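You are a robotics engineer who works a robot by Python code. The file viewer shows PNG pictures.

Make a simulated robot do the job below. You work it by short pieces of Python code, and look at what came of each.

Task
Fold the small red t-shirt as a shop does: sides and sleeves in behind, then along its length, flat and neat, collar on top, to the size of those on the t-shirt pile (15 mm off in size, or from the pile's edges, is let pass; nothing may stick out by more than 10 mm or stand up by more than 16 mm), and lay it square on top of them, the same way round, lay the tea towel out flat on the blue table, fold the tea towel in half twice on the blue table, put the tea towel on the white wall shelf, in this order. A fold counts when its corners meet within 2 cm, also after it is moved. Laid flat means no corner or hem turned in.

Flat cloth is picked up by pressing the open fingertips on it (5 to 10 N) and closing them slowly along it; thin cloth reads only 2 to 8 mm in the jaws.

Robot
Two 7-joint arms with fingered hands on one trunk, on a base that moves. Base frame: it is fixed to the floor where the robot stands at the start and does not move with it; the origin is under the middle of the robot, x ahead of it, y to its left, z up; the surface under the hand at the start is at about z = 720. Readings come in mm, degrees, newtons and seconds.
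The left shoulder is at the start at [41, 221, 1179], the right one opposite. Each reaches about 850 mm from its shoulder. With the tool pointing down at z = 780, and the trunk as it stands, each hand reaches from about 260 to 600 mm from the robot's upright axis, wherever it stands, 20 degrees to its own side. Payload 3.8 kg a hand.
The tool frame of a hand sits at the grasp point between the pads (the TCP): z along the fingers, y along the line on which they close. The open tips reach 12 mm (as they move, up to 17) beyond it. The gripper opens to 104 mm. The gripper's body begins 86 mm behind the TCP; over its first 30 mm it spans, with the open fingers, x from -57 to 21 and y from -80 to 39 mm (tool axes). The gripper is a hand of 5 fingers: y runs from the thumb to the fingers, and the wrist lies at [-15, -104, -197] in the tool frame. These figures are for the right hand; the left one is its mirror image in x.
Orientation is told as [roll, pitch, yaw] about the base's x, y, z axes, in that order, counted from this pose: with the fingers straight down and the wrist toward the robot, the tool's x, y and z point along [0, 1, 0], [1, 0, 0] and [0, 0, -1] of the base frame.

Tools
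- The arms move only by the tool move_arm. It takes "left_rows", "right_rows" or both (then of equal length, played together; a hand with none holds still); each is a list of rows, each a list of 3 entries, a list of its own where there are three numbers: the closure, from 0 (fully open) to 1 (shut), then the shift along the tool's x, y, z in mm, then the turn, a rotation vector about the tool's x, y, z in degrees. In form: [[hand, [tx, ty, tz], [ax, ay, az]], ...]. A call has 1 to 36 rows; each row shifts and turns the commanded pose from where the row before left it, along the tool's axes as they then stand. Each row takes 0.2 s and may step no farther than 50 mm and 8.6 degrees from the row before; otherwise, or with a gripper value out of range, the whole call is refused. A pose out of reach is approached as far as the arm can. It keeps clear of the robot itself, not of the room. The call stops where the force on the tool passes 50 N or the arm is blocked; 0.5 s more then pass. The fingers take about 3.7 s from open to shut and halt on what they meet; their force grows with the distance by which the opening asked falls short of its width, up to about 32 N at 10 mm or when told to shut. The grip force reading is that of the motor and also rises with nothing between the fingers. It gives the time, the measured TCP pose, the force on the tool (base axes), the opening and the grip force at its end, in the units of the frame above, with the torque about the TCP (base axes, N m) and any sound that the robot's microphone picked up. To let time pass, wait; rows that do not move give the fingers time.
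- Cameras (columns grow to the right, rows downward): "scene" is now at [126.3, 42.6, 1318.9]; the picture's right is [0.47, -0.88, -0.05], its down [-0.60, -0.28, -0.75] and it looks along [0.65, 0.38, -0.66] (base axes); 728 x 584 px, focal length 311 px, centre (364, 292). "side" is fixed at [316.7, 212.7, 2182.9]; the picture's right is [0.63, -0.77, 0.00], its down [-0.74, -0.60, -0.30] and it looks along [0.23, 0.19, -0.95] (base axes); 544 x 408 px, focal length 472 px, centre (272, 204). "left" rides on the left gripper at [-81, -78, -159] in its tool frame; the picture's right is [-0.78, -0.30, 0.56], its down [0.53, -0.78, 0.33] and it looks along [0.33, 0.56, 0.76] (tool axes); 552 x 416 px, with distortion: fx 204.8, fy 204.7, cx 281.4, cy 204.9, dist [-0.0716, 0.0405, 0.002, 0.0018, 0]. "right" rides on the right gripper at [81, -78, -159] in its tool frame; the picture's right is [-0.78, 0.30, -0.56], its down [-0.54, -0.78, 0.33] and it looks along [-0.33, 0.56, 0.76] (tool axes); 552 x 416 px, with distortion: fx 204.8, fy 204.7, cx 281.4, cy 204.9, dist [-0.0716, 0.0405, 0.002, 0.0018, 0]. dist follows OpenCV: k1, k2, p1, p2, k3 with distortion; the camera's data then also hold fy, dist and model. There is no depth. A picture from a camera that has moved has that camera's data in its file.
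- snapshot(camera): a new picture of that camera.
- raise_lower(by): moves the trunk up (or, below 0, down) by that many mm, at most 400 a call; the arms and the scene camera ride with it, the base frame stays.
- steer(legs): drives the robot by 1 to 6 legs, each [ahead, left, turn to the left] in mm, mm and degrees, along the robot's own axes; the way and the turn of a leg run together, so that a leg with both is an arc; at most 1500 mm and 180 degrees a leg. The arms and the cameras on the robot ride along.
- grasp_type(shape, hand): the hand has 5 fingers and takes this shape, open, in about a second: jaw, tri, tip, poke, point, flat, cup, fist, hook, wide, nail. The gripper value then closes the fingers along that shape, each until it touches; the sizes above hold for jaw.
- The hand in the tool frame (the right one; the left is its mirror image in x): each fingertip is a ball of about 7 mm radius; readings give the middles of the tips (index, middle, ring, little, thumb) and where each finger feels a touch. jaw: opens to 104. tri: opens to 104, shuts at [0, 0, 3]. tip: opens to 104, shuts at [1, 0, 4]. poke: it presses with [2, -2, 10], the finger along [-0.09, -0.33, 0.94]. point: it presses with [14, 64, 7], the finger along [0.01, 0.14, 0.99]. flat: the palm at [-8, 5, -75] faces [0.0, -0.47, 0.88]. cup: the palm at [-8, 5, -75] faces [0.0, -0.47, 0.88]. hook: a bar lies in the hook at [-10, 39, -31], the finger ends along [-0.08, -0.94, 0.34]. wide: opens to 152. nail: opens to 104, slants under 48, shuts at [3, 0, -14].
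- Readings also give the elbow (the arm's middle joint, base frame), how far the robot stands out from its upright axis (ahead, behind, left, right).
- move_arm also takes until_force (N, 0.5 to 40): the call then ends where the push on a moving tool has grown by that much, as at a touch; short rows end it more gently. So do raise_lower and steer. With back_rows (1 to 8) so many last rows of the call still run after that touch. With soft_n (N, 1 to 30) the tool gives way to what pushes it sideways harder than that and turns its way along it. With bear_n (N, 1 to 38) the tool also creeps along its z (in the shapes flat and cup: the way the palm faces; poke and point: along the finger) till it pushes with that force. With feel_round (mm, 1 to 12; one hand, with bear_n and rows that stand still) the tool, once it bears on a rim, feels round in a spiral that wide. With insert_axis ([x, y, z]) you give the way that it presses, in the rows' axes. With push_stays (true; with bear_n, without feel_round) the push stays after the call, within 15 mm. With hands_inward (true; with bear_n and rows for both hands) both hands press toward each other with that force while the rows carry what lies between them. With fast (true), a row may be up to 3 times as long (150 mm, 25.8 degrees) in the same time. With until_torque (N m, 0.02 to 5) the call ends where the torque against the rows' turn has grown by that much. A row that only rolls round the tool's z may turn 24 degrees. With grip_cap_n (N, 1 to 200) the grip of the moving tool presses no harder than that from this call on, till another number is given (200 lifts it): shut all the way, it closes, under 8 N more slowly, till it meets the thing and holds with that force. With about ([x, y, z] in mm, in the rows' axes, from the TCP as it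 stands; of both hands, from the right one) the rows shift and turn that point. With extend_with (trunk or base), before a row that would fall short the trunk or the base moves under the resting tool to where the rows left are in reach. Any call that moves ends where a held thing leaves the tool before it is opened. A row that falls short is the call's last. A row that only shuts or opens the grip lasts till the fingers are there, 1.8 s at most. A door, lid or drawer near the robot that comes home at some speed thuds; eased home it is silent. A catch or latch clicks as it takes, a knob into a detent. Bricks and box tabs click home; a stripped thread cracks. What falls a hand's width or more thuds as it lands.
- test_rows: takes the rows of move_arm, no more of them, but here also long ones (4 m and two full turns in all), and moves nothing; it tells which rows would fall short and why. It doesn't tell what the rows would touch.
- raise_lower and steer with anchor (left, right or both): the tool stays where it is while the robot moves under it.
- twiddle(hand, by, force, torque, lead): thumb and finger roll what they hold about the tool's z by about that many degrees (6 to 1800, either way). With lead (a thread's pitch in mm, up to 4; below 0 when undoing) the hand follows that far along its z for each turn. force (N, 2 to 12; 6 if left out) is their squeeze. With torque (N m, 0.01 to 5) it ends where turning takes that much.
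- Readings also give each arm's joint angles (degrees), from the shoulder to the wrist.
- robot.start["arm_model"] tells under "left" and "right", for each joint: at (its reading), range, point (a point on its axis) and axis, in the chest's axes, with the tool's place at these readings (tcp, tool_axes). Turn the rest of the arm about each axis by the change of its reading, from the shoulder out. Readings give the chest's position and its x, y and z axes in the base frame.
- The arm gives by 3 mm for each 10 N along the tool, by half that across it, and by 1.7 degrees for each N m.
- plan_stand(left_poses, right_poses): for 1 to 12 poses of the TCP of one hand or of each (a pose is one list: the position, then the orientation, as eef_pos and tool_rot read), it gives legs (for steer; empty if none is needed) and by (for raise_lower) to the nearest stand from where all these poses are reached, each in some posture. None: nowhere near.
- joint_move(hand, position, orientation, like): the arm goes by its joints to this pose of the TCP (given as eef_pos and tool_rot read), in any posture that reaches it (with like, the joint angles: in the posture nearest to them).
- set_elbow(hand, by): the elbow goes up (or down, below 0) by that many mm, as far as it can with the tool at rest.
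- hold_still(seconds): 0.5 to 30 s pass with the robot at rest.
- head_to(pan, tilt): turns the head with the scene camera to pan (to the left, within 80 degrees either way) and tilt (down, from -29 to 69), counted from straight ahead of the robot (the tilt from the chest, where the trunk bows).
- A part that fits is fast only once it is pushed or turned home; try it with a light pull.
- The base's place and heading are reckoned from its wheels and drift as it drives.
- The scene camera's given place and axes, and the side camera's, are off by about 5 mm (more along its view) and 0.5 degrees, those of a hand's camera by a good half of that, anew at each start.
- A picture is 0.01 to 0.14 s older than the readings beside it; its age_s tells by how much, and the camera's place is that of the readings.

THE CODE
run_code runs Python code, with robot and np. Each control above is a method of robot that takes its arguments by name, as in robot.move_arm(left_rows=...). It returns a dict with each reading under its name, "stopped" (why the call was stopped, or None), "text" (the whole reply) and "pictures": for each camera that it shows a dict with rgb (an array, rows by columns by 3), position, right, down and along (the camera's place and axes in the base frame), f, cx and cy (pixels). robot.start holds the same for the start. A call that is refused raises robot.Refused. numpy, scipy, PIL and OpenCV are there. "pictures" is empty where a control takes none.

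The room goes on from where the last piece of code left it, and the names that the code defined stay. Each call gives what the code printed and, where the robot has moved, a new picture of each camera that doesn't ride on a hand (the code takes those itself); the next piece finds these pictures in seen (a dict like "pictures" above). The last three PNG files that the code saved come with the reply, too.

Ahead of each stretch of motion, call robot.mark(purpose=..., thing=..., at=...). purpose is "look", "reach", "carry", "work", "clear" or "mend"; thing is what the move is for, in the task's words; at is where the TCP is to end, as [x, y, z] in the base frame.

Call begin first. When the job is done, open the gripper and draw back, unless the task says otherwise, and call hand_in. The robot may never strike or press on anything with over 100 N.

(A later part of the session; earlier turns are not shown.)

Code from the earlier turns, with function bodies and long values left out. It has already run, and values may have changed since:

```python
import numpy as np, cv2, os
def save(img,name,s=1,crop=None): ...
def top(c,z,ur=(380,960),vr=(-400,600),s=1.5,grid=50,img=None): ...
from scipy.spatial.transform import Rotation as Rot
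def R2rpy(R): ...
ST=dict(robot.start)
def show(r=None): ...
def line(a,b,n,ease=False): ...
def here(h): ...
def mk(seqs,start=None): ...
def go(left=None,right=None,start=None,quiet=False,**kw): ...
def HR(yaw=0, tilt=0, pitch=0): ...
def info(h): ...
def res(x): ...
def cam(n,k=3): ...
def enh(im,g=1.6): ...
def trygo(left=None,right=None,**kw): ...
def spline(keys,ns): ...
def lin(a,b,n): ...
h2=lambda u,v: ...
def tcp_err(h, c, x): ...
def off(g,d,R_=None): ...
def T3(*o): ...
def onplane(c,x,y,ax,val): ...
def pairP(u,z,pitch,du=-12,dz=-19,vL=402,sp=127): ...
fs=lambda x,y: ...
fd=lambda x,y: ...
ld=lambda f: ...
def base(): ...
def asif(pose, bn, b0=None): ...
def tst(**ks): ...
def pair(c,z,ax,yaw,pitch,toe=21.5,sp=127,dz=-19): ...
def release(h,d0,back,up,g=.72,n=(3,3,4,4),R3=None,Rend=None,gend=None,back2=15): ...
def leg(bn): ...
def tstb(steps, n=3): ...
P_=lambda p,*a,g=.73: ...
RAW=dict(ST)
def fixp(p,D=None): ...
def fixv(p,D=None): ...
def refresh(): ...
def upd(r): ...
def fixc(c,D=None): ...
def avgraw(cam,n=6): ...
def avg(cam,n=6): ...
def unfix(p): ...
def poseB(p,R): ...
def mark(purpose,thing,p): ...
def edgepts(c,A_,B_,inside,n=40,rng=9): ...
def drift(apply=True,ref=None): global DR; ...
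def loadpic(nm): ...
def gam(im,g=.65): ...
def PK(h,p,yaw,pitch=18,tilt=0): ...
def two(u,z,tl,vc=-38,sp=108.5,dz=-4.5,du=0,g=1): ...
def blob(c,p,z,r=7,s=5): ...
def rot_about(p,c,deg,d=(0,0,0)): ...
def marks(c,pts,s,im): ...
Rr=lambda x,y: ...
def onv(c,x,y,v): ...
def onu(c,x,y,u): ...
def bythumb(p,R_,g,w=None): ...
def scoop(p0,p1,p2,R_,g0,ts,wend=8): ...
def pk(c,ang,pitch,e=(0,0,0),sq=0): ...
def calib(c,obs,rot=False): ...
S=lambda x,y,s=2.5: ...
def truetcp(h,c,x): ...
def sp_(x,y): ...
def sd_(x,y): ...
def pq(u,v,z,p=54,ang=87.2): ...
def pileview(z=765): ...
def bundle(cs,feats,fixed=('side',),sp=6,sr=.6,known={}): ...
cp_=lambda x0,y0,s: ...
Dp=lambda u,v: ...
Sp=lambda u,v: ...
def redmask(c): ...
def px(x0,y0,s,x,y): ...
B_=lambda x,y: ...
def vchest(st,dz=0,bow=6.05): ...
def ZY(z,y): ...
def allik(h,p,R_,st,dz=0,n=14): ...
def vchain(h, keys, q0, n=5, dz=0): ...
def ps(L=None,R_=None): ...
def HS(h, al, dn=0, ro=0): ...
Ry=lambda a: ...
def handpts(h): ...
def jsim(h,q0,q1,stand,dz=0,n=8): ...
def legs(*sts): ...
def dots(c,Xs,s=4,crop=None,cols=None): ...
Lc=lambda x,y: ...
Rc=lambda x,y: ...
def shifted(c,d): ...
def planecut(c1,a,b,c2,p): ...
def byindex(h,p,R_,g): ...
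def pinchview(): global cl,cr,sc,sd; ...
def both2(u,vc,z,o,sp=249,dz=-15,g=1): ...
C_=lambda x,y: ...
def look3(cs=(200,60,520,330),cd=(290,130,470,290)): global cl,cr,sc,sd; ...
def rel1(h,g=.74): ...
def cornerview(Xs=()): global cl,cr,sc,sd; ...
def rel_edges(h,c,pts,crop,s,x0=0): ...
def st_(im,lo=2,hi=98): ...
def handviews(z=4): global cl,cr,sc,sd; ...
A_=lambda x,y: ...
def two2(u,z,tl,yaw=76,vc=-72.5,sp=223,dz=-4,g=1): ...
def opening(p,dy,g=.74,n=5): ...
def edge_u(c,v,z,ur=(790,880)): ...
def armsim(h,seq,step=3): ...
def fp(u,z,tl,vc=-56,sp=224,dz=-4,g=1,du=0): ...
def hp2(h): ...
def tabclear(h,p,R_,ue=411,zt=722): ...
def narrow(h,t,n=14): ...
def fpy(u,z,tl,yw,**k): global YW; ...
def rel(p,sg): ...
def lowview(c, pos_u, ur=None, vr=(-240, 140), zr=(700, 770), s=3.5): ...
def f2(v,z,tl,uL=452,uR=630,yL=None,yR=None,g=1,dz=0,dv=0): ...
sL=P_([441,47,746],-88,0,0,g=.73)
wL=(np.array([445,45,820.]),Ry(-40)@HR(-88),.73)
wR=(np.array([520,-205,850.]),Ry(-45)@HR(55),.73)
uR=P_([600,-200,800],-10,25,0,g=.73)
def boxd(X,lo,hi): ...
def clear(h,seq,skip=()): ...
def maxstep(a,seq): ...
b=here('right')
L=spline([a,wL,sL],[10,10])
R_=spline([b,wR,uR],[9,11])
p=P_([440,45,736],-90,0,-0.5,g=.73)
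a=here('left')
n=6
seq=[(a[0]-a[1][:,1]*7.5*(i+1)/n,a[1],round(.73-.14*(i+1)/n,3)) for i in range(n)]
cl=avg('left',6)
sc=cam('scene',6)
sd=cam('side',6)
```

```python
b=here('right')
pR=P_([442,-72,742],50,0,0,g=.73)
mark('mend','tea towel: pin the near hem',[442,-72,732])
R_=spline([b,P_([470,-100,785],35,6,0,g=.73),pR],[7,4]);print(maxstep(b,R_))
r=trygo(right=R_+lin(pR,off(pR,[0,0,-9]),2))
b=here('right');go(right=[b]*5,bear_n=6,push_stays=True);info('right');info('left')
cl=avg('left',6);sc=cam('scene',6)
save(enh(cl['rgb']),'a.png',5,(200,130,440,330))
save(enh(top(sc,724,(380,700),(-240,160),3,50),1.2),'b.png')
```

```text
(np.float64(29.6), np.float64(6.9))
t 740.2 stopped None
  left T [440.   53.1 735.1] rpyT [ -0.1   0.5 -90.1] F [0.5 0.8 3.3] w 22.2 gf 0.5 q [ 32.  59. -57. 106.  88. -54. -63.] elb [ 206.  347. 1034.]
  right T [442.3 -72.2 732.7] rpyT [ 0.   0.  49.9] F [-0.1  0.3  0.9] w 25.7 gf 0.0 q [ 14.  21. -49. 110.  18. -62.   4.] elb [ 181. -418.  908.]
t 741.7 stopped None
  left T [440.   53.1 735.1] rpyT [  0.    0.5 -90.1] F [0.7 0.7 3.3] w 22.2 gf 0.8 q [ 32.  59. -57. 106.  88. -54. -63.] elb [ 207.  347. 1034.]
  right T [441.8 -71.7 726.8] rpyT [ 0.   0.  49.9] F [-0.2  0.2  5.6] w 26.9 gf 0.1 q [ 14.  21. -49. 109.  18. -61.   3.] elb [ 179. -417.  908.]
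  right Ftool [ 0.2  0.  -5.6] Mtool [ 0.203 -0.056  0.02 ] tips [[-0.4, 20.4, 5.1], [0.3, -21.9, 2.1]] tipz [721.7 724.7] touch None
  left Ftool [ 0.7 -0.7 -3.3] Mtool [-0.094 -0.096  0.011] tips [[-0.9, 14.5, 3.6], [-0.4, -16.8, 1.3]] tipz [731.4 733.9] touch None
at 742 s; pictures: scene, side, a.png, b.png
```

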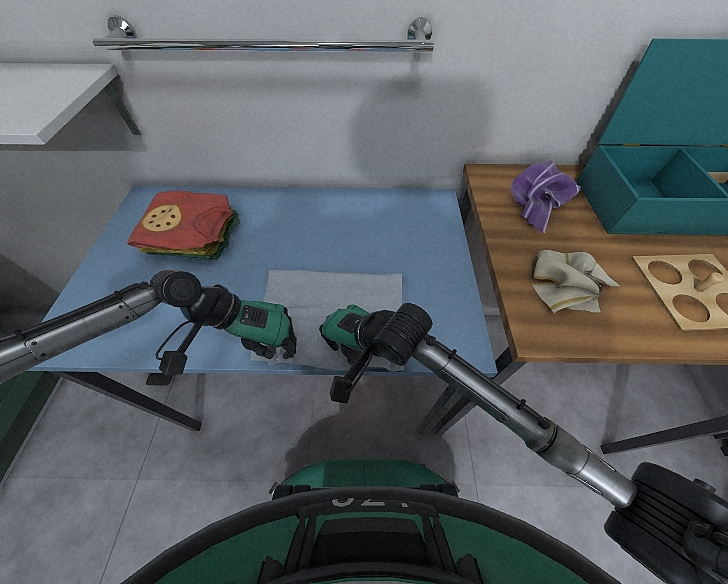

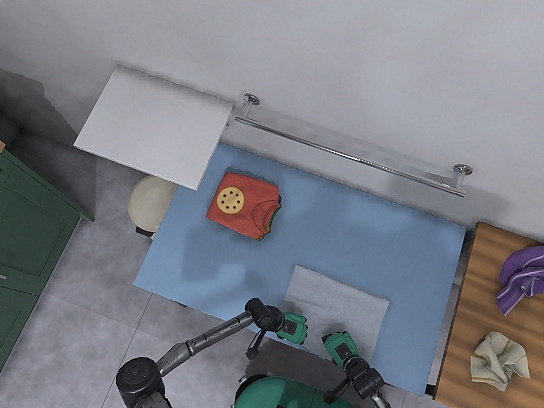

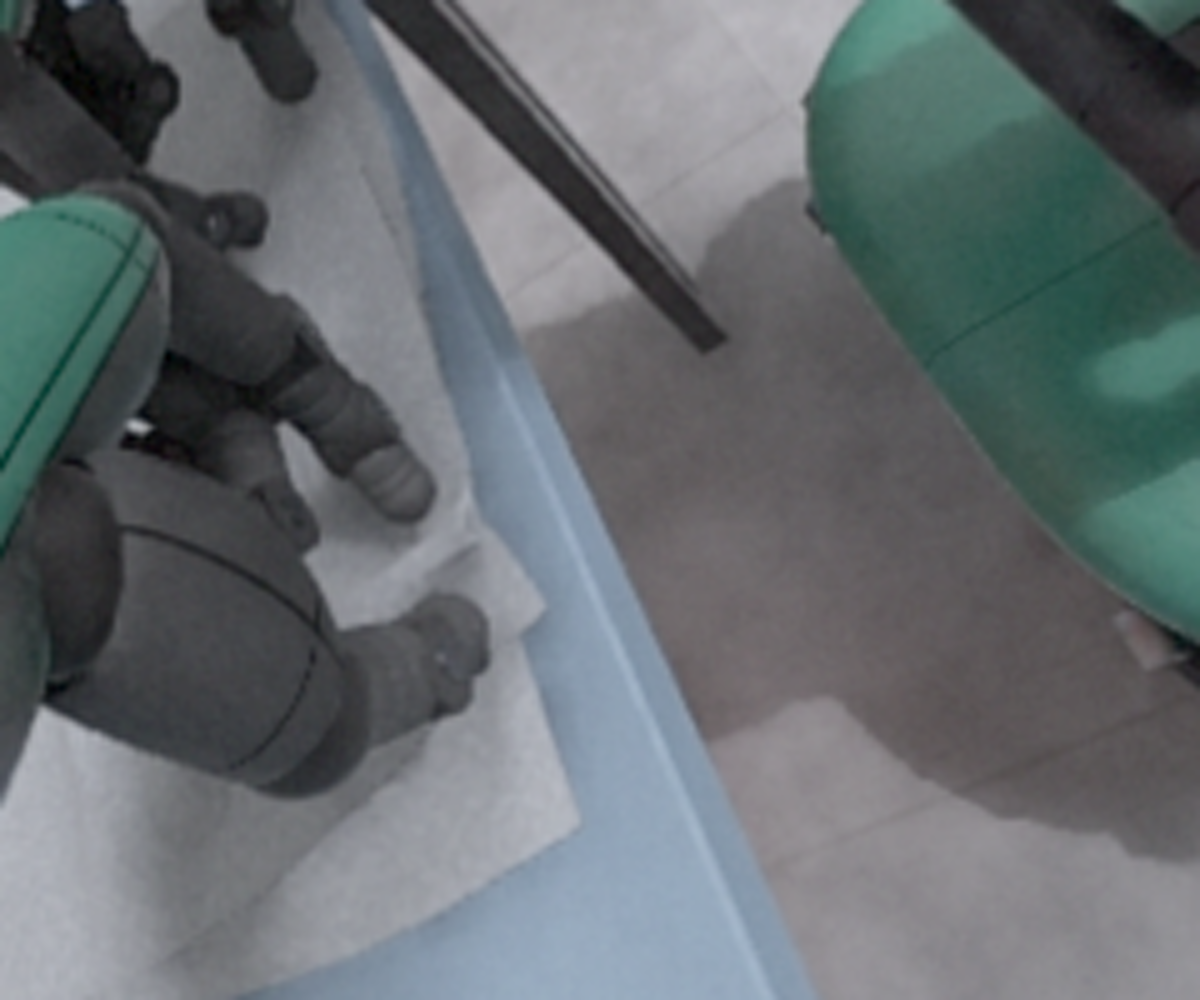

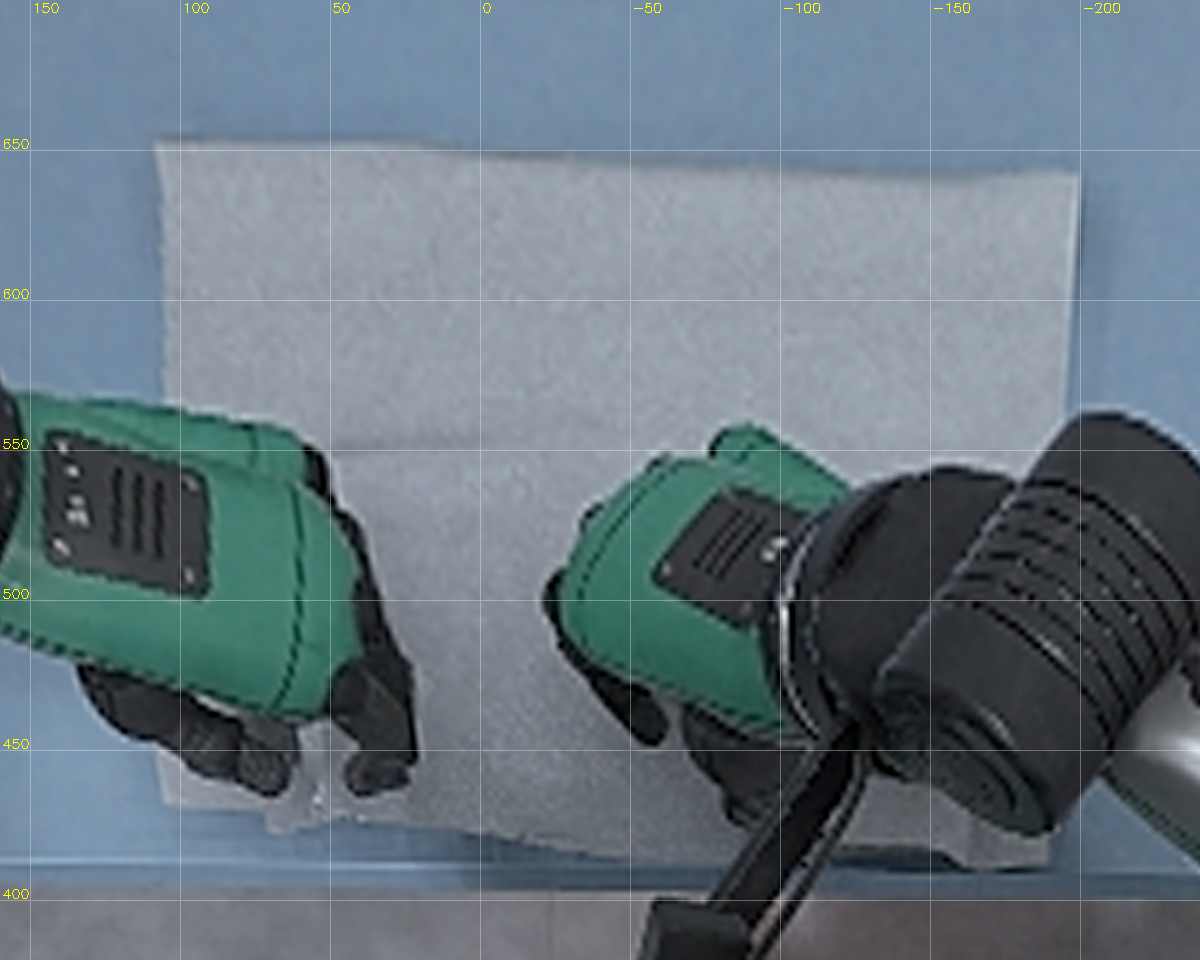

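```python
mark('mend','tea towel: draw the upper left corner out',[441,78,737])
a=here('left');g=.787
tt=np.array(ST['left_fingertips'][4]);T0=a[0]+a[1]@tt
R1=HR(-90,0,7)
k1=(T0-R1@tt+[0,0,-1.],R1,g)
a=(a[0],a[1],g)
k2=(k1[0]+[2,24,0],R1,g)
go(lin(a,k1,3)+[k1]+line(k1,k2,8),bear_n=3);info('left');info('right')
cl=avg('left',6);sc=cam('scene',6)
save(enh(cl['rgb']),'a.png',5,(200,130,440,330))
save(enh(top(sc,724,(380,700),(-240,160),3,50),1.2),'b.png')
```

```text
t 744.8 stopped None
  left T [442.2  77.4 737.6] rpyT [  0.3  -6.7 -90. ] F [ 0.8 -1.3  4.8] w 21.4 gf 0.1 q [ 27.  62. -52. 102. 102. -53. -78.] elb [ 191.  357. 1042.]
  right T [442.  -70.9 724.8] rpyT [ 0.1 -0.1 49.9] F [-1.1  0.5  7.3] w 17.6 gf 2.7 q [ 14.  21. -49. 109.  18. -60.   3.] elb [ 179. -416.  908.]
  left Ftool [ 0.8  1.9 -4.6] Mtool [ 0.061 -0.09   0.04 ] tips [[-0.6, 18.0, 3.6], [0.4, -19.8, 2.8]] tipz [736.1 732.5] touch None
  right Ftool [ 1.2 -0.3 -7.3] Mtool [ 0.132 -0.018  0.04 ] tips [[0.6, 10.1, 2.5], [1.1, -10.2, 1.2]] tipz [722.3 723.6] touch None
at 745 s; pictures: scene, side, a.png, b.png
```

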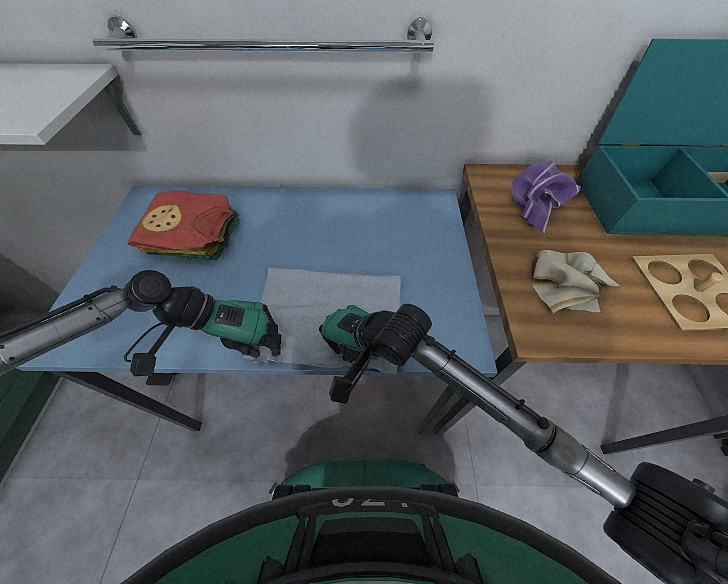

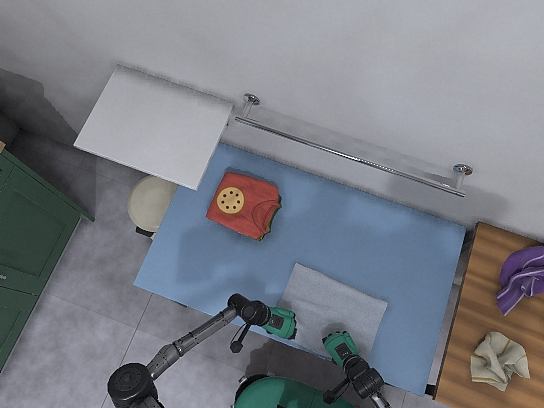

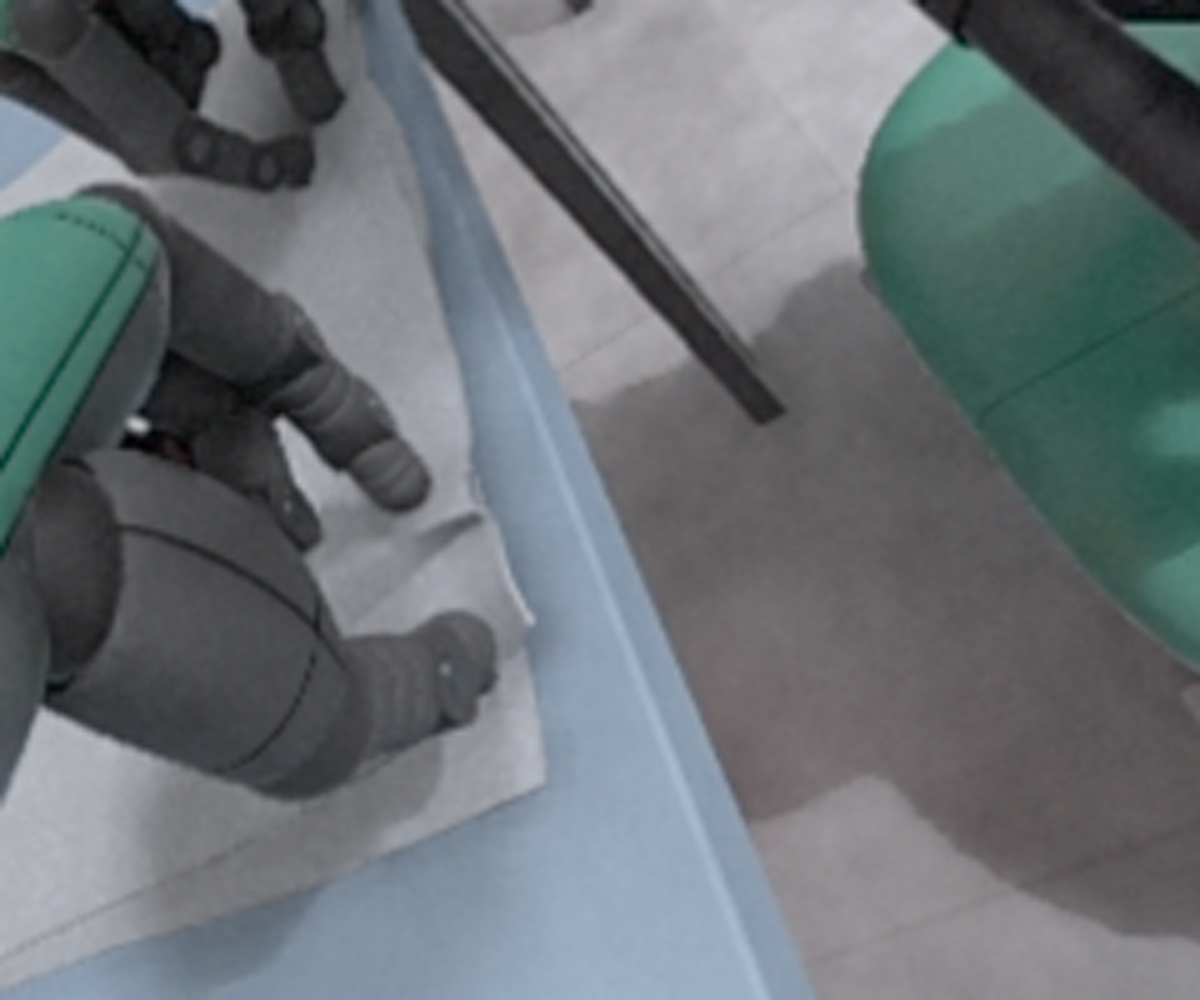

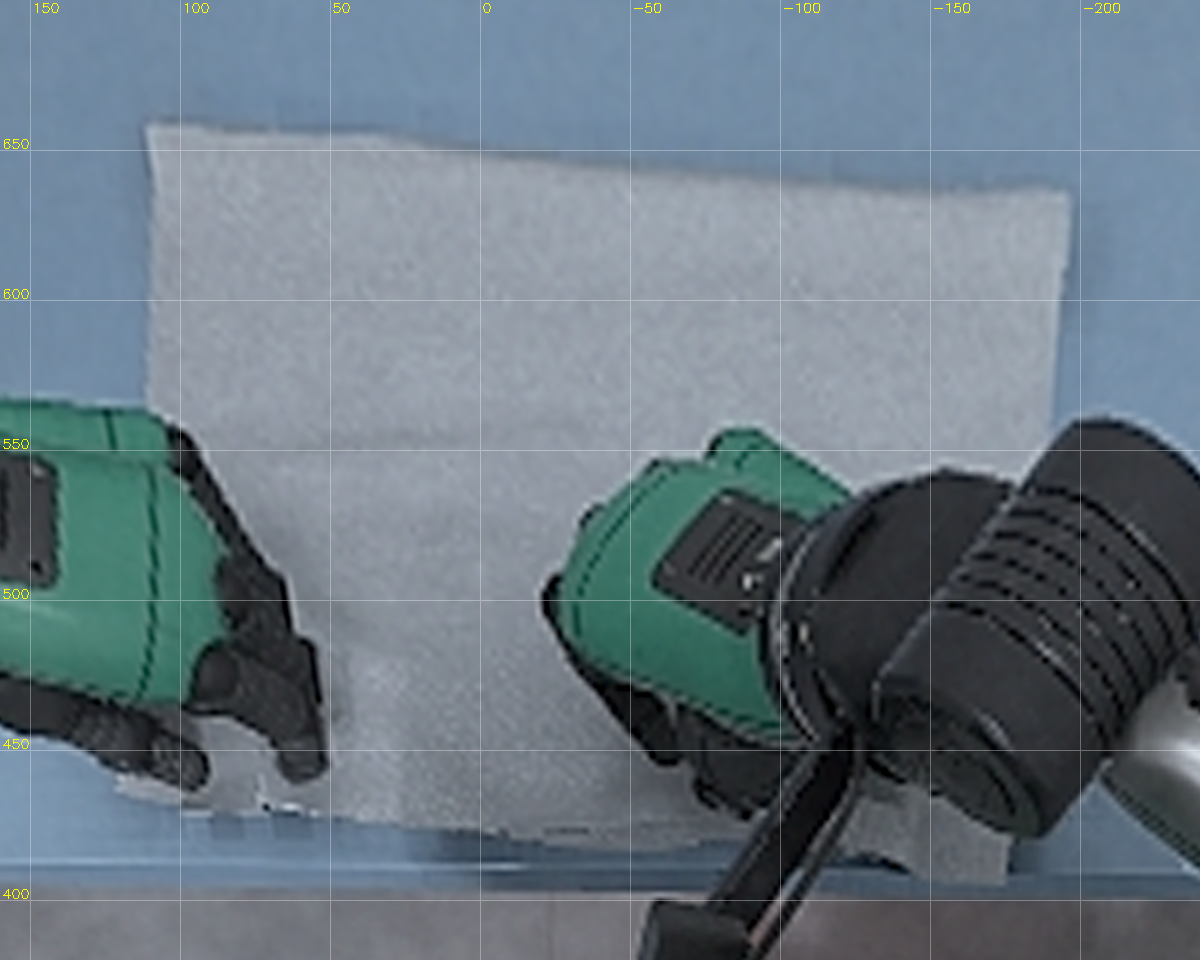

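```python
a=here('left')
k2=(a[0]+[1,14,0],a[1],a[2])
go(line(a,k2,5),bear_n=3);info('left');info('right')
cl=avg('left',6);sc=cam('scene',6)
save(enh(cl['rgb']),'a.png',5,(200,130,440,330))
save(enh(top(sc,724,(380,700),(-240,160),3,50),1.2),'b.png')
```

```text
t 746.4 stopped None
  left T [442.8  91.3 737.4] rpyT [  0.2  -6.8 -90.1] F [ 0.5 -1.2  3.5] w 22.6 gf 0.2 q [ 26.  63. -50. 101. 104. -54. -81.] elb [ 188.  360. 1046.]
  right T [441.9 -71.  725.5] rpyT [ 0.1 -0.2 49.9] F [-0.5  1.5  5.5] w 16.0 gf 0.3 q [ 14.  21. -49. 109.  18. -60.   3.] elb [ 179. -417.  908.]
  left Ftool [ 0.5  1.6 -3.3] Mtool [ 0.048 -0.083  0.031] tips [[-0.6, 18.0, 3.6], [0.4, -19.8, 2.8]] tipz [736.  732.3] touch None
  right Ftool [ 1.4  0.8 -5.5] Mtool [ 0.091 -0.099  0.07 ] tips [[1.7, 11.5, 3.2], [0.5, -12.1, 1.1]] tipz [722.3 724.4] touch None
at 746 s; pictures: scene, side, a.png, b.png
```

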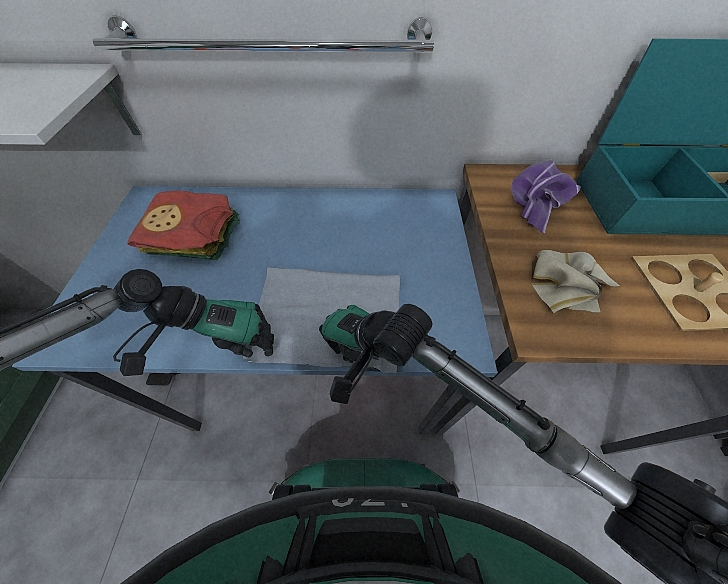

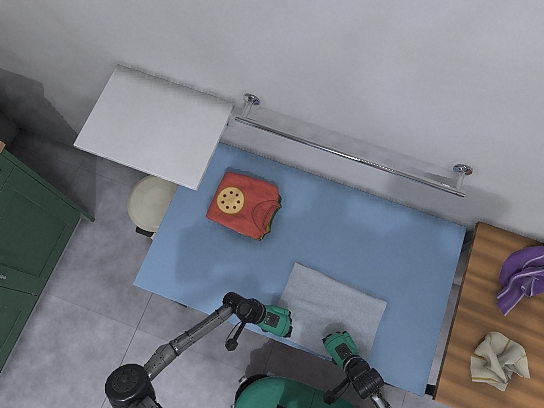

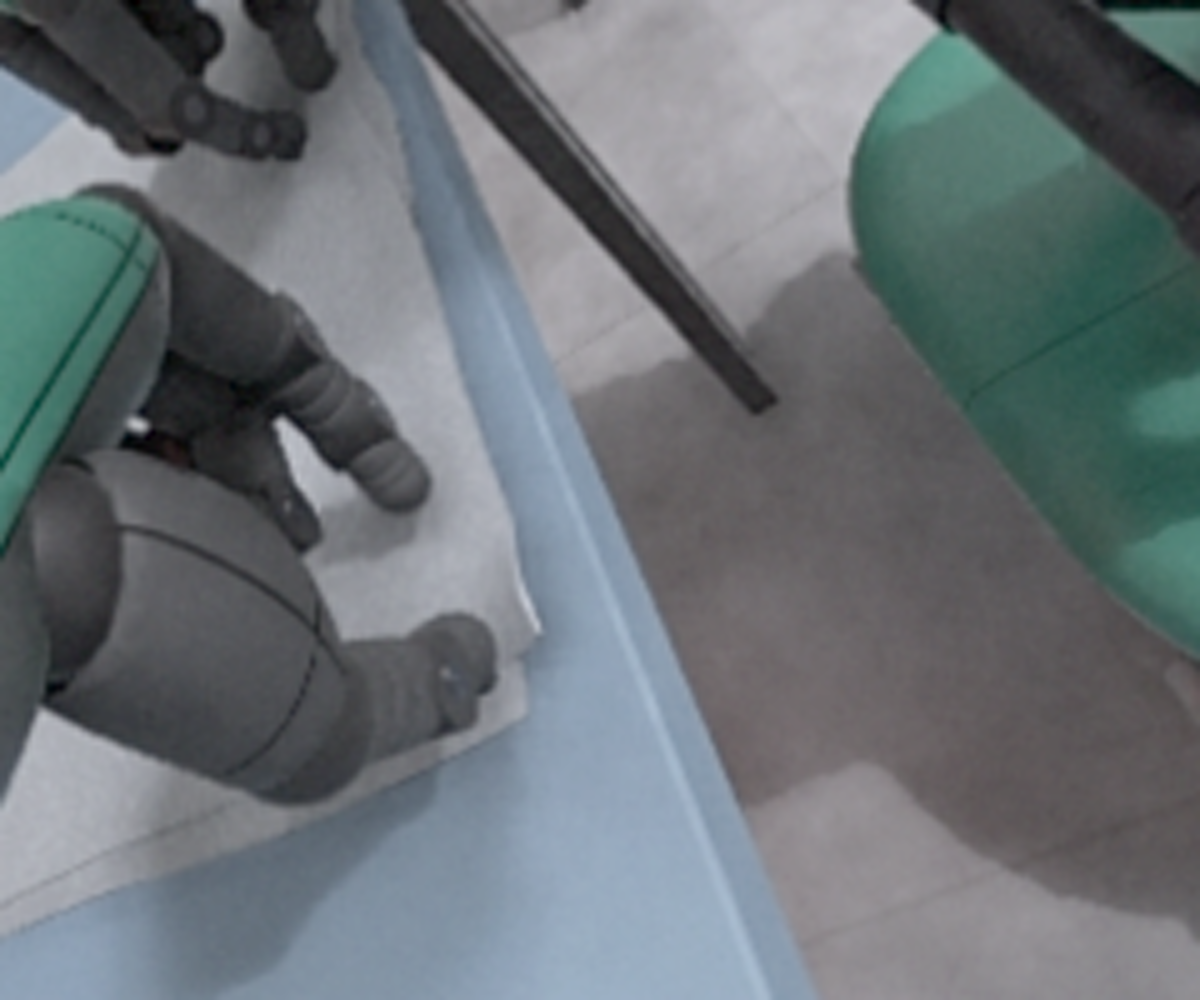

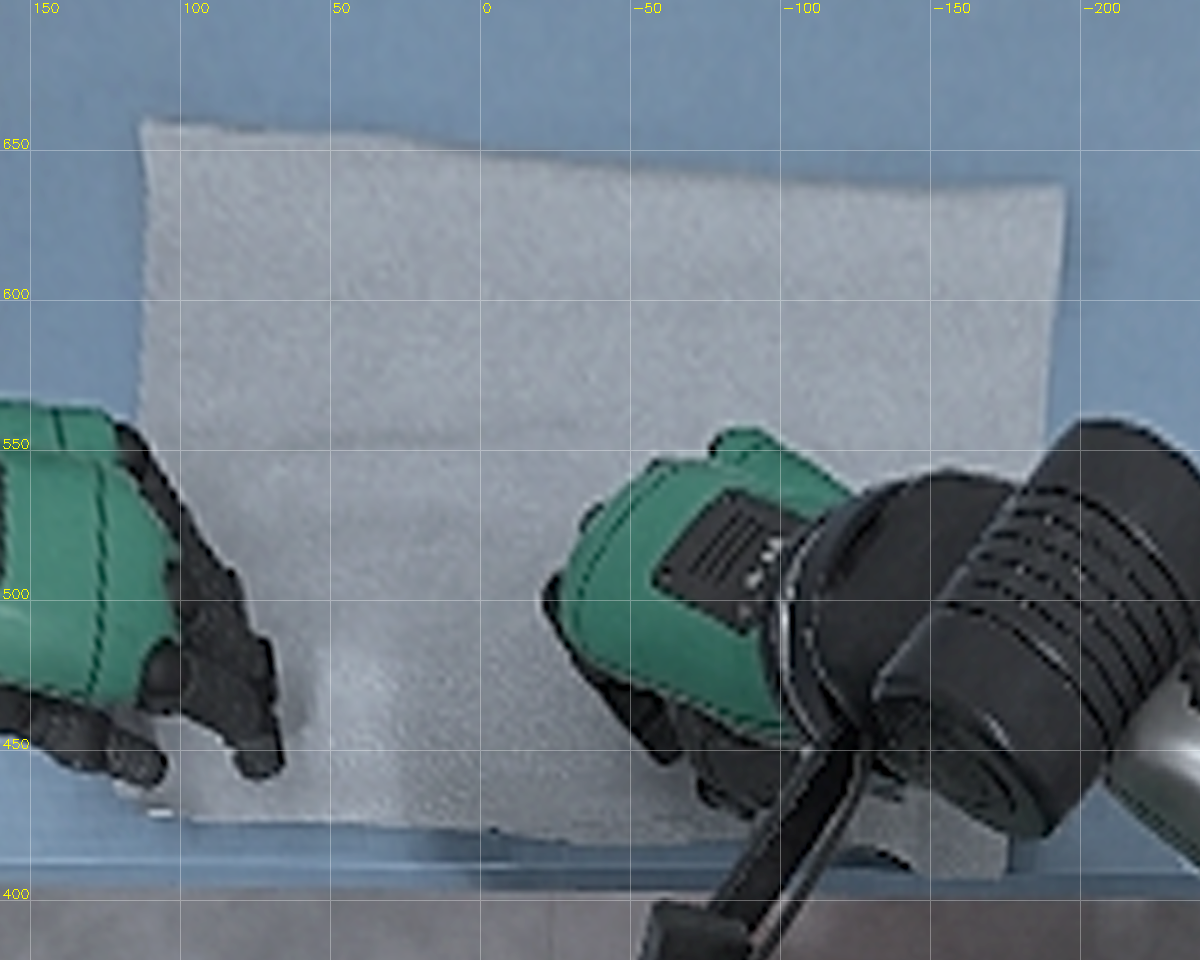

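```python
a=here('left')
k2=(a[0]+[2,6.5,0],a[1],a[2])
go(line(a,k2,3),bear_n=2.5,quiet=True);info('left')
a=here('left');b=here('right');b=(b[0],b[1],.84)
mark('clear','tea towel',a[0]+[0,0,40])
go(spline([a,off(a,[0,0,14]),off(a,[10,-5,45])],[3,3]),spline([b,off(b,[0,0,14]),off(b,[30,-20,50])],[3,3]))
cl=avg('left',6);cr=avg('right',6);sc=cam('scene',6);sd=cam('side',6)
save(enh(cl['rgb']),'a.png',4,(200,60,470,360))
save(enh(cr['rgb']),'c.png',4,(60,100,360,400))
save(enh(top(sc,724,(380,700),(-240,160),3,50),1.2),'b.png')
```

```text
left Ftool [ 0.   3.  -2.9] Mtool [ 0.024 -0.101  0.018] tips [[-0.6, 18.0, 3.6], [-0.7, -17.3, 3.5]] tipz [735.9 731.8] touch None
t 749.0 stopped None
  left T [455.3  94.  781.1] rpyT [  0.2  -6.8 -90.1] F [ 0.5 -0.1 -0.1] w 21.1 gf 0.1 q [ 29.  66. -48. 104. 106. -57. -76.] elb [ 190.  367. 1061.]
  right T [472.  -91.9 773.3] rpyT [ 0.1 -0.1 49.8] F [-0.5  0.5  1. ] w 16.4 gf 0.0 q [ 18.  23. -45. 113.  25. -67.   2.] elb [ 203. -427.  917.]
at 749 s; pictures: scene, side, a.png, c.png, b.png
```

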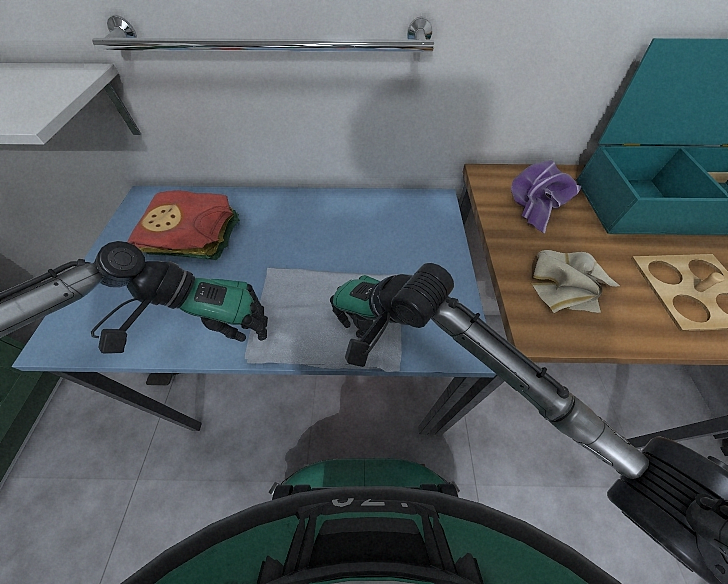

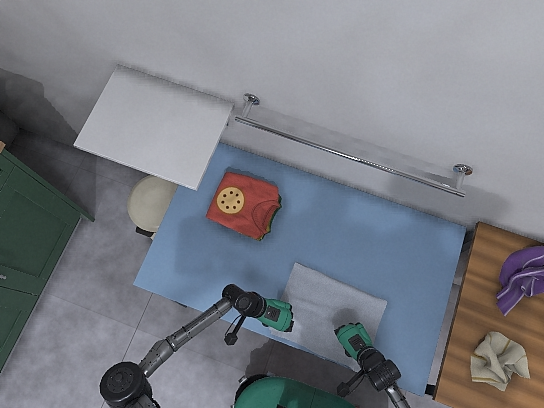

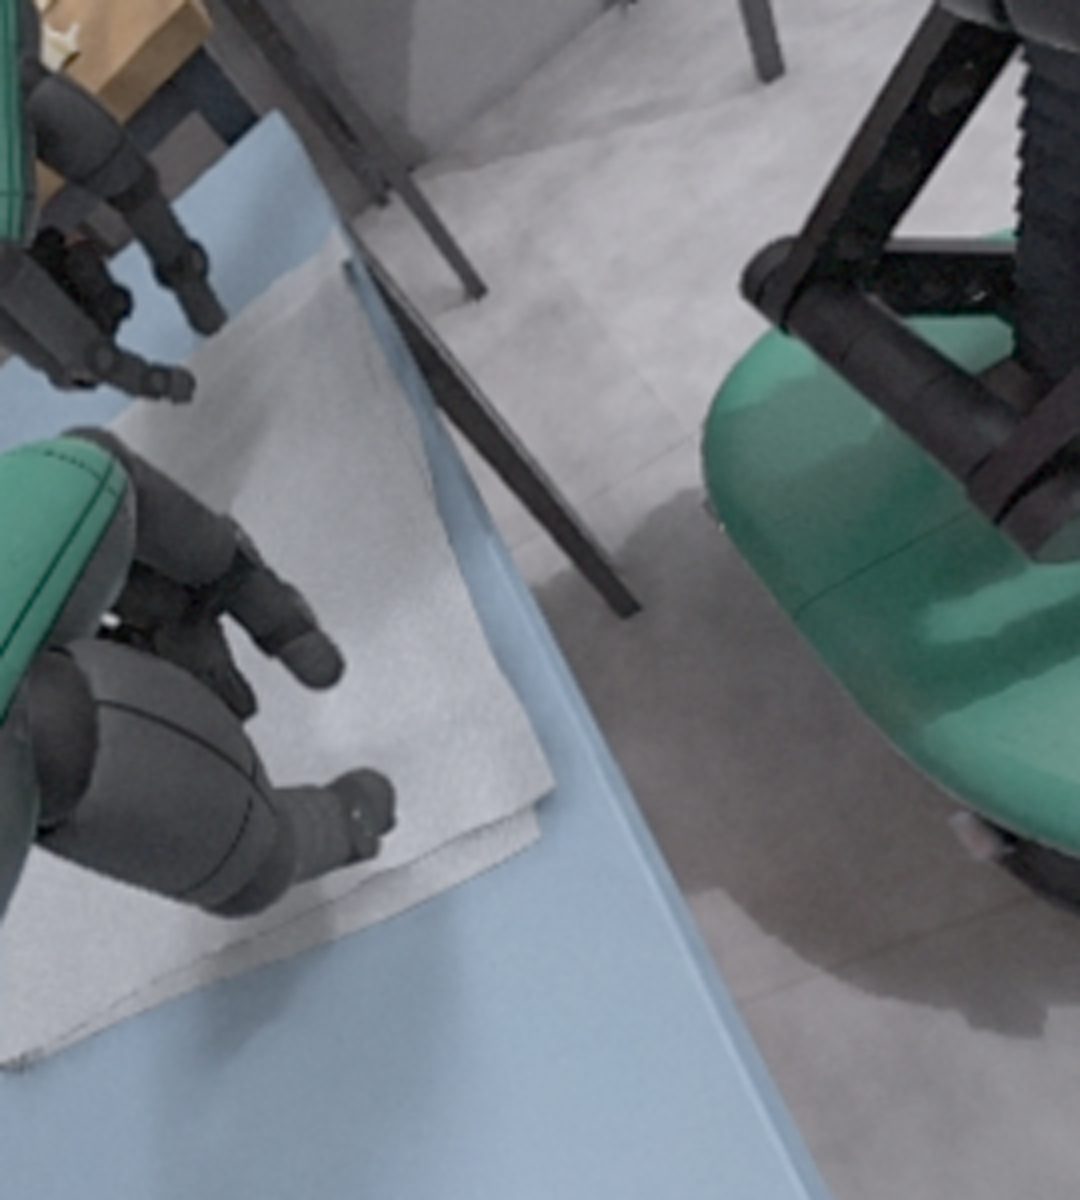

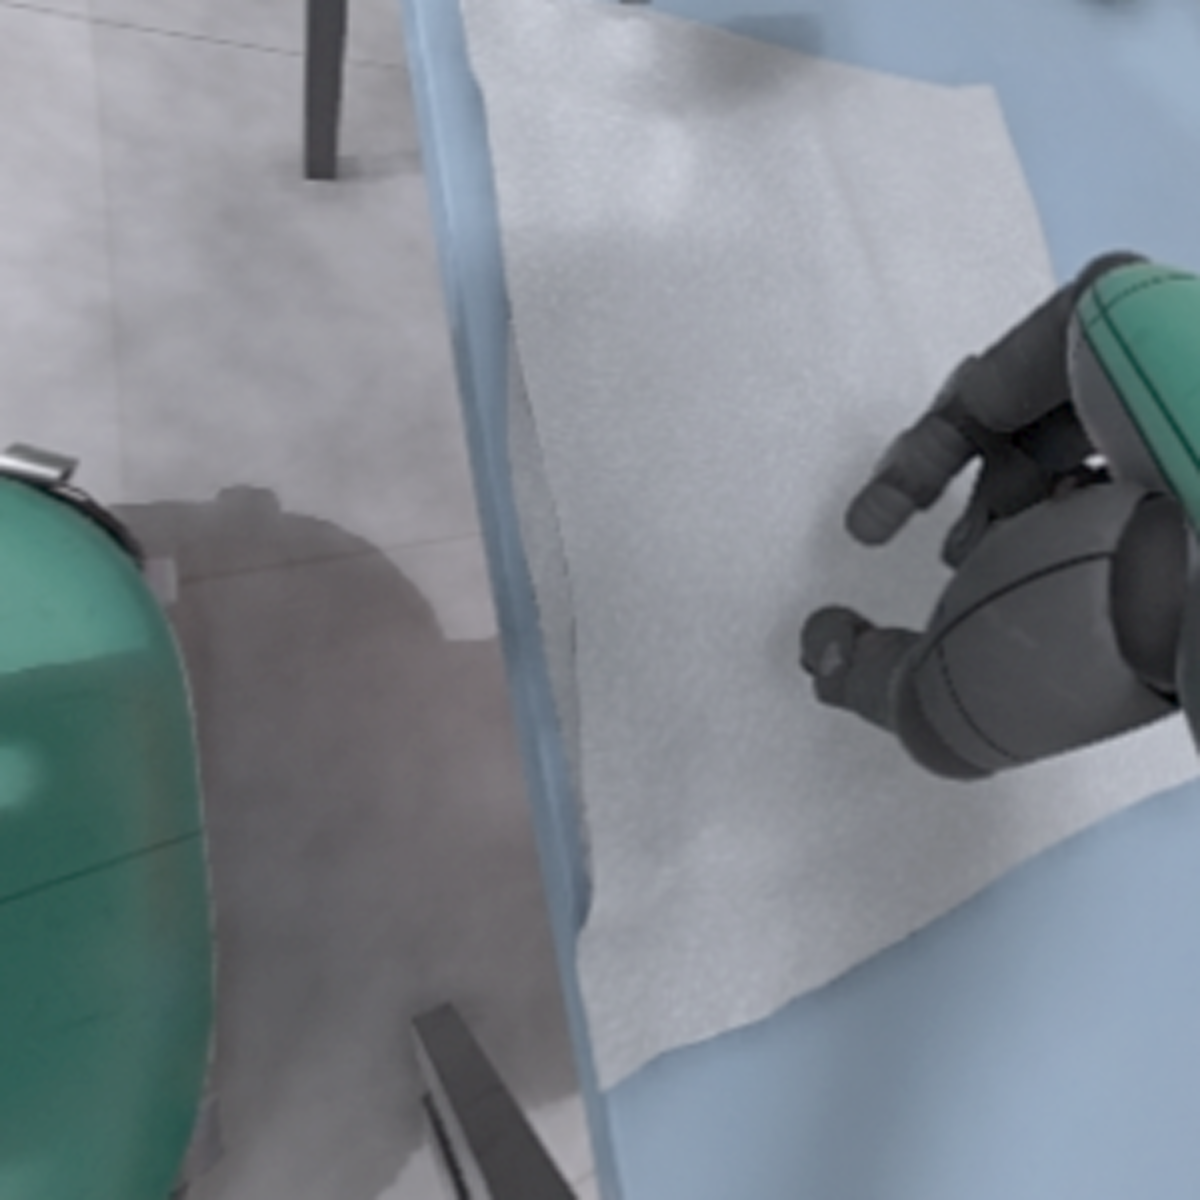

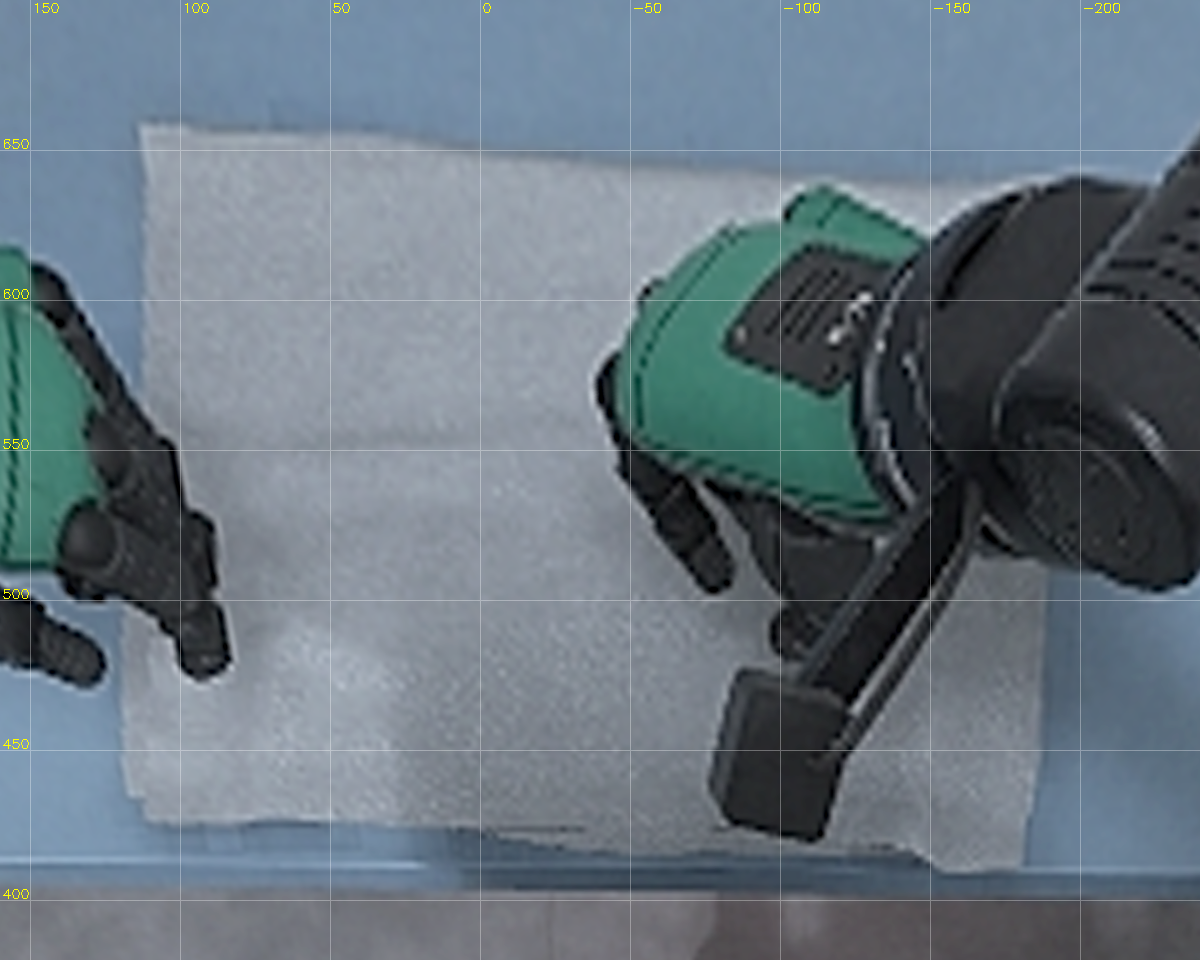

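```python
ax=np.array([np.cos(np.radians(-3.5)),np.sin(np.radians(-3.5)),0])
def flipR(R_,deg): return Rot.from_rotvec(-ax*np.radians(deg)).as_matrix()@R_
print(R2rpy(flipR(HR(-3.5,40,0),100)).round(1),R2rpy(HR(-3.5,-60,0)).round(1))
A=tuple(base());B=(A[0]+9,A[1]+150,A[2])
for yl,yr,ye in [(-6,-8,0),(-6,-12,10),(-10,-18,15),(-12,-22,20)]:
    gL=P_([445,-166,735],yl,44,-1,g=.73);gR=P_([610,-179,729],yr,40,-1,g=.73)
    m=lambda v,z,tl,t:(P_([455+(v+166)*.062,v,z+2],yl*(1-t)-2*t,tl,0,g=.73),P_([600+(v+166)*.068,v-13*(1-t),z-2],yr*(1-t)+ye*t,tl if tl>-50 else -50+(tl+50)*.7,0,g=.73))
    steps=[(A,P_([450,-40,790],-45,20,0,g=.73),P_([560,-160,790],10,20,0,g=.73)),(A,gL,gR),(A,*m(-125,800,10,.3)),(B,*m(25,800,10,.3)),(B,*m(70,778,-35,.75)),(B,*m(100,754,-66,1))]
    print(yl,yr,ye,tstb(steps,6)[:600],clear('right',[gR]),clear('left',[gL]),clear('right',[steps[-1][2]]),clear('left',[steps[-1][1]]))
```

```text
[-60.    0.   -3.5] [-60.    0.   -3.5]
-6 -8 0 right hand would fall short: row 33, 34, 35, 36 (row 33: the arm would meet the robot's body; short by 6.0 mm and 4.0 degrees; no clear posture reaches the last pose from here; it does with the base 71.0 mm ahead and 71.0 to the left and the trunk moved by -150.0; it does with the tool turned by [23.0, -2.0, 19.0] degrees about  {'wood': (22, 0, 11), 'rag': (65, 0, 11), 'table': (-10, 0, 5)} {'wood': (27, 0, 12), 'table': (2, 0, 0)} {'pile': (29, 0, 3), 'table': (8, 0, 12)} {'table': (-2, 0, 5)}
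-6 -12 10 right hand would fall short: row 34, 35, 36 (row 34: the arm would meet the robot's body; short by 4.0 mm and 3.0 degrees; the last pose is in reach with the trunk moved by -100.0 mm; with extend_with the robot looks for a place from which the rows are in reach) {'wood': (28, 0, 11), 'rag': (74, 0, 11), 'table': (-10, 0, 5)} {'wood': (27, 0, 12), 'table': (2, 0, 0)} {'pile': (32, 0, 3), 'table': (8, 0, 12)} {'table': (-2, 0, 5)}
-10 -18 15 right hand would fall short: row 35, 36 (row 35: the arm would meet the robot's body; short by 6.0 mm and 4.0 degrees; the last pose is in reach with the trunk moved by -100.0 mm; with extend_with the robot looks for a place from which the rows are in reach) {'wood': (39, 0, 11), 'table': (-10, 0, 5)} {'wood': (40, 0, 12), 'table': (2, 0, 0)} {'pile': (35, 0, 3), 'table': (8, 0, 12)} {'table': (-2, 0, 5)}
-12 -22 20 left hand would fall short: row 12 (row 12: the arm would meet the other arm; short by 6.0 mm and 2.0 degrees; another posture of the arm reaches the last pose; with extend_with the robot looks for a place from which the rows are in reach)
right hand would fall short: row 36 (row 36: the arm would meet the robot's body; short by 7.0 mm and 5.0 degrees; the last pose is in reach with the trunk moved by -50.0 mm; with extend_with the robot looks for a place from which the rows are in reach) {'wood': (47, 0, 11), 'table': (-10, 0, 5)} {'wood': (46, 0, 12), 'table': (2, 0, 0)} {'pile': (39, 0, 3), 'table': (8, 0, 12)} {'table': (-2, 0, 5)}
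at 749 s; pictures: scene, side
```

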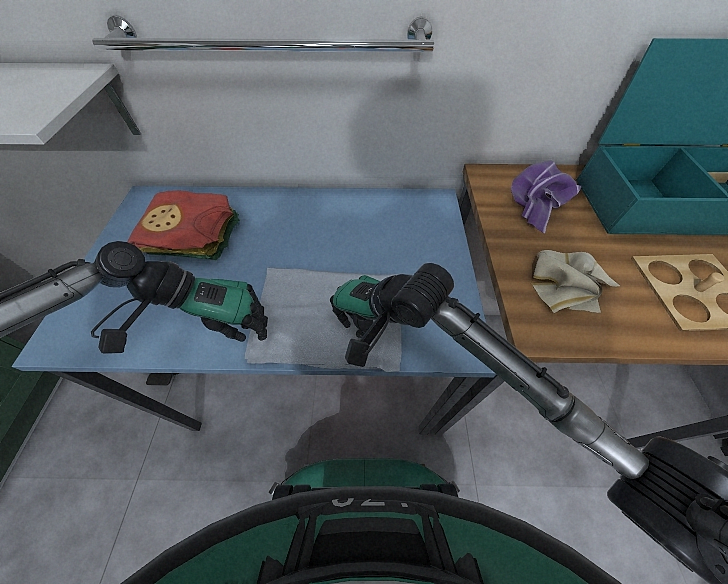

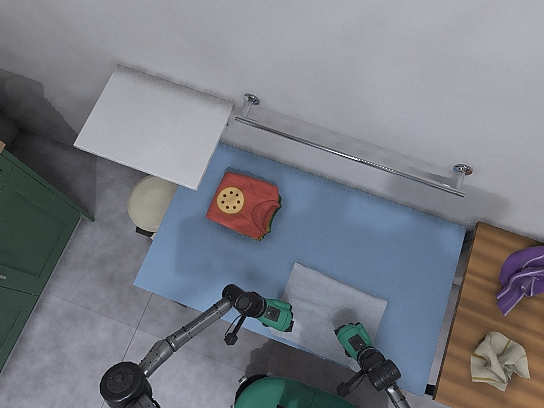

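```python
A0=base()
def plan2(A,dv,yl,yr,ye,v1=-145,z1=792,tlE=-66):
    B=(A[0]+.062*dv,A[1]+dv,A[2])
    gL=P_([445,-166,735],yl,44,-1,g=.73);gR=P_([610,-179,729],yr,40,-1,g=.73)
    m=lambda v,z,tl,t:(P_([455+(v+166)*.062,v,z+2],yl*(1-t)-2*t,tl,0,g=.73),P_([600+(v+166)*.068,v-13*(1-t),z-2],yr*(1-t)+ye*t,tl if tl>-50 else -50+(tl+50)*.7,0,g=.73))
    steps=[(A,P_([450,-40,790],-45,20,0,g=.73),P_([560,-160,790],10,20,0,g=.73)),(A,gL,gR),(A,*m(v1,z1,10,.3)),(B,*m(v1+dv,z1,10,.3)),(B,*m(75,778,-35,.75)),(B,*m(100,754,tlE,1))]
    return tstb(steps,6)
for A,dv,ye in [(A0,185,12),(A0,185,20),(A0,200,8),(A0+[30,0,0],185,10),(A0+[30,15,0],185,10),(A0+[0,15,0],185,10),(A0+[-30,0,0],185,10)]:
    print(A.round(),dv,ye,plan2(A,dv,-6,-14,ye)[:330])
```

```text
[  83. -113.    1.] 185 12 left hand would fall short: row 12 (row 12: the arm would meet the robot's body; short by 4.0 mm and 1.0 degrees; another posture of the arm reaches the last pose; with extend_with the robot looks for a place from which the rows are in reach)
right hand would fall short: row 36 (row 36: the arm would meet the robot's body; short
[  83. -113.    1.] 185 20 left hand would fall short: row 12 (row 12: the arm would meet the robot's body; short by 4.0 mm and 1.0 degrees; another posture of the arm reaches the last pose; with extend_with the robot looks for a place from which the rows are in reach)
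[  83. -113.    1.] 200 8 left hand would fall short: row 12 (row 12: the arm would meet the robot's body; short by 4.0 mm and 1.0 degrees; another posture of the arm reaches the last pose; with extend_with the robot looks for a place from which the rows are in reach)
right hand would fall short: row 36 (row 36: the arm would meet the robot's body; short
[ 113. -113.    1.] 185 10 every row is in reach
[113. -98.   1.] 185 10 left hand would fall short: row 12 (row 12: the arm would meet the robot's body; short by 7.0 mm and 2.0 degrees; another posture of the arm reaches the last pose; with extend_with the robot looks for a place from which the rows are in reach)
[ 83. -98.   1.] 185 10 left hand would fall short: row 12 (row 12: the arm would meet the robot's body; short by 7.0 mm and 2.0 degrees; another posture of the arm reaches the last pose; with extend_with the robot looks for a place from which the rows are in reach)
[  53. -113.    1.] 185 10 right hand would fall short: row 35, 36 (row 35: the arm would meet the robot's body; short by 5.0 mm and 4.0 degrees; the last pose is in reach with the trunk moved by -100.0 mm; with extend_with the robot looks for a place from which the rows are in reach)
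at 749 s; pictures: scene, side
```

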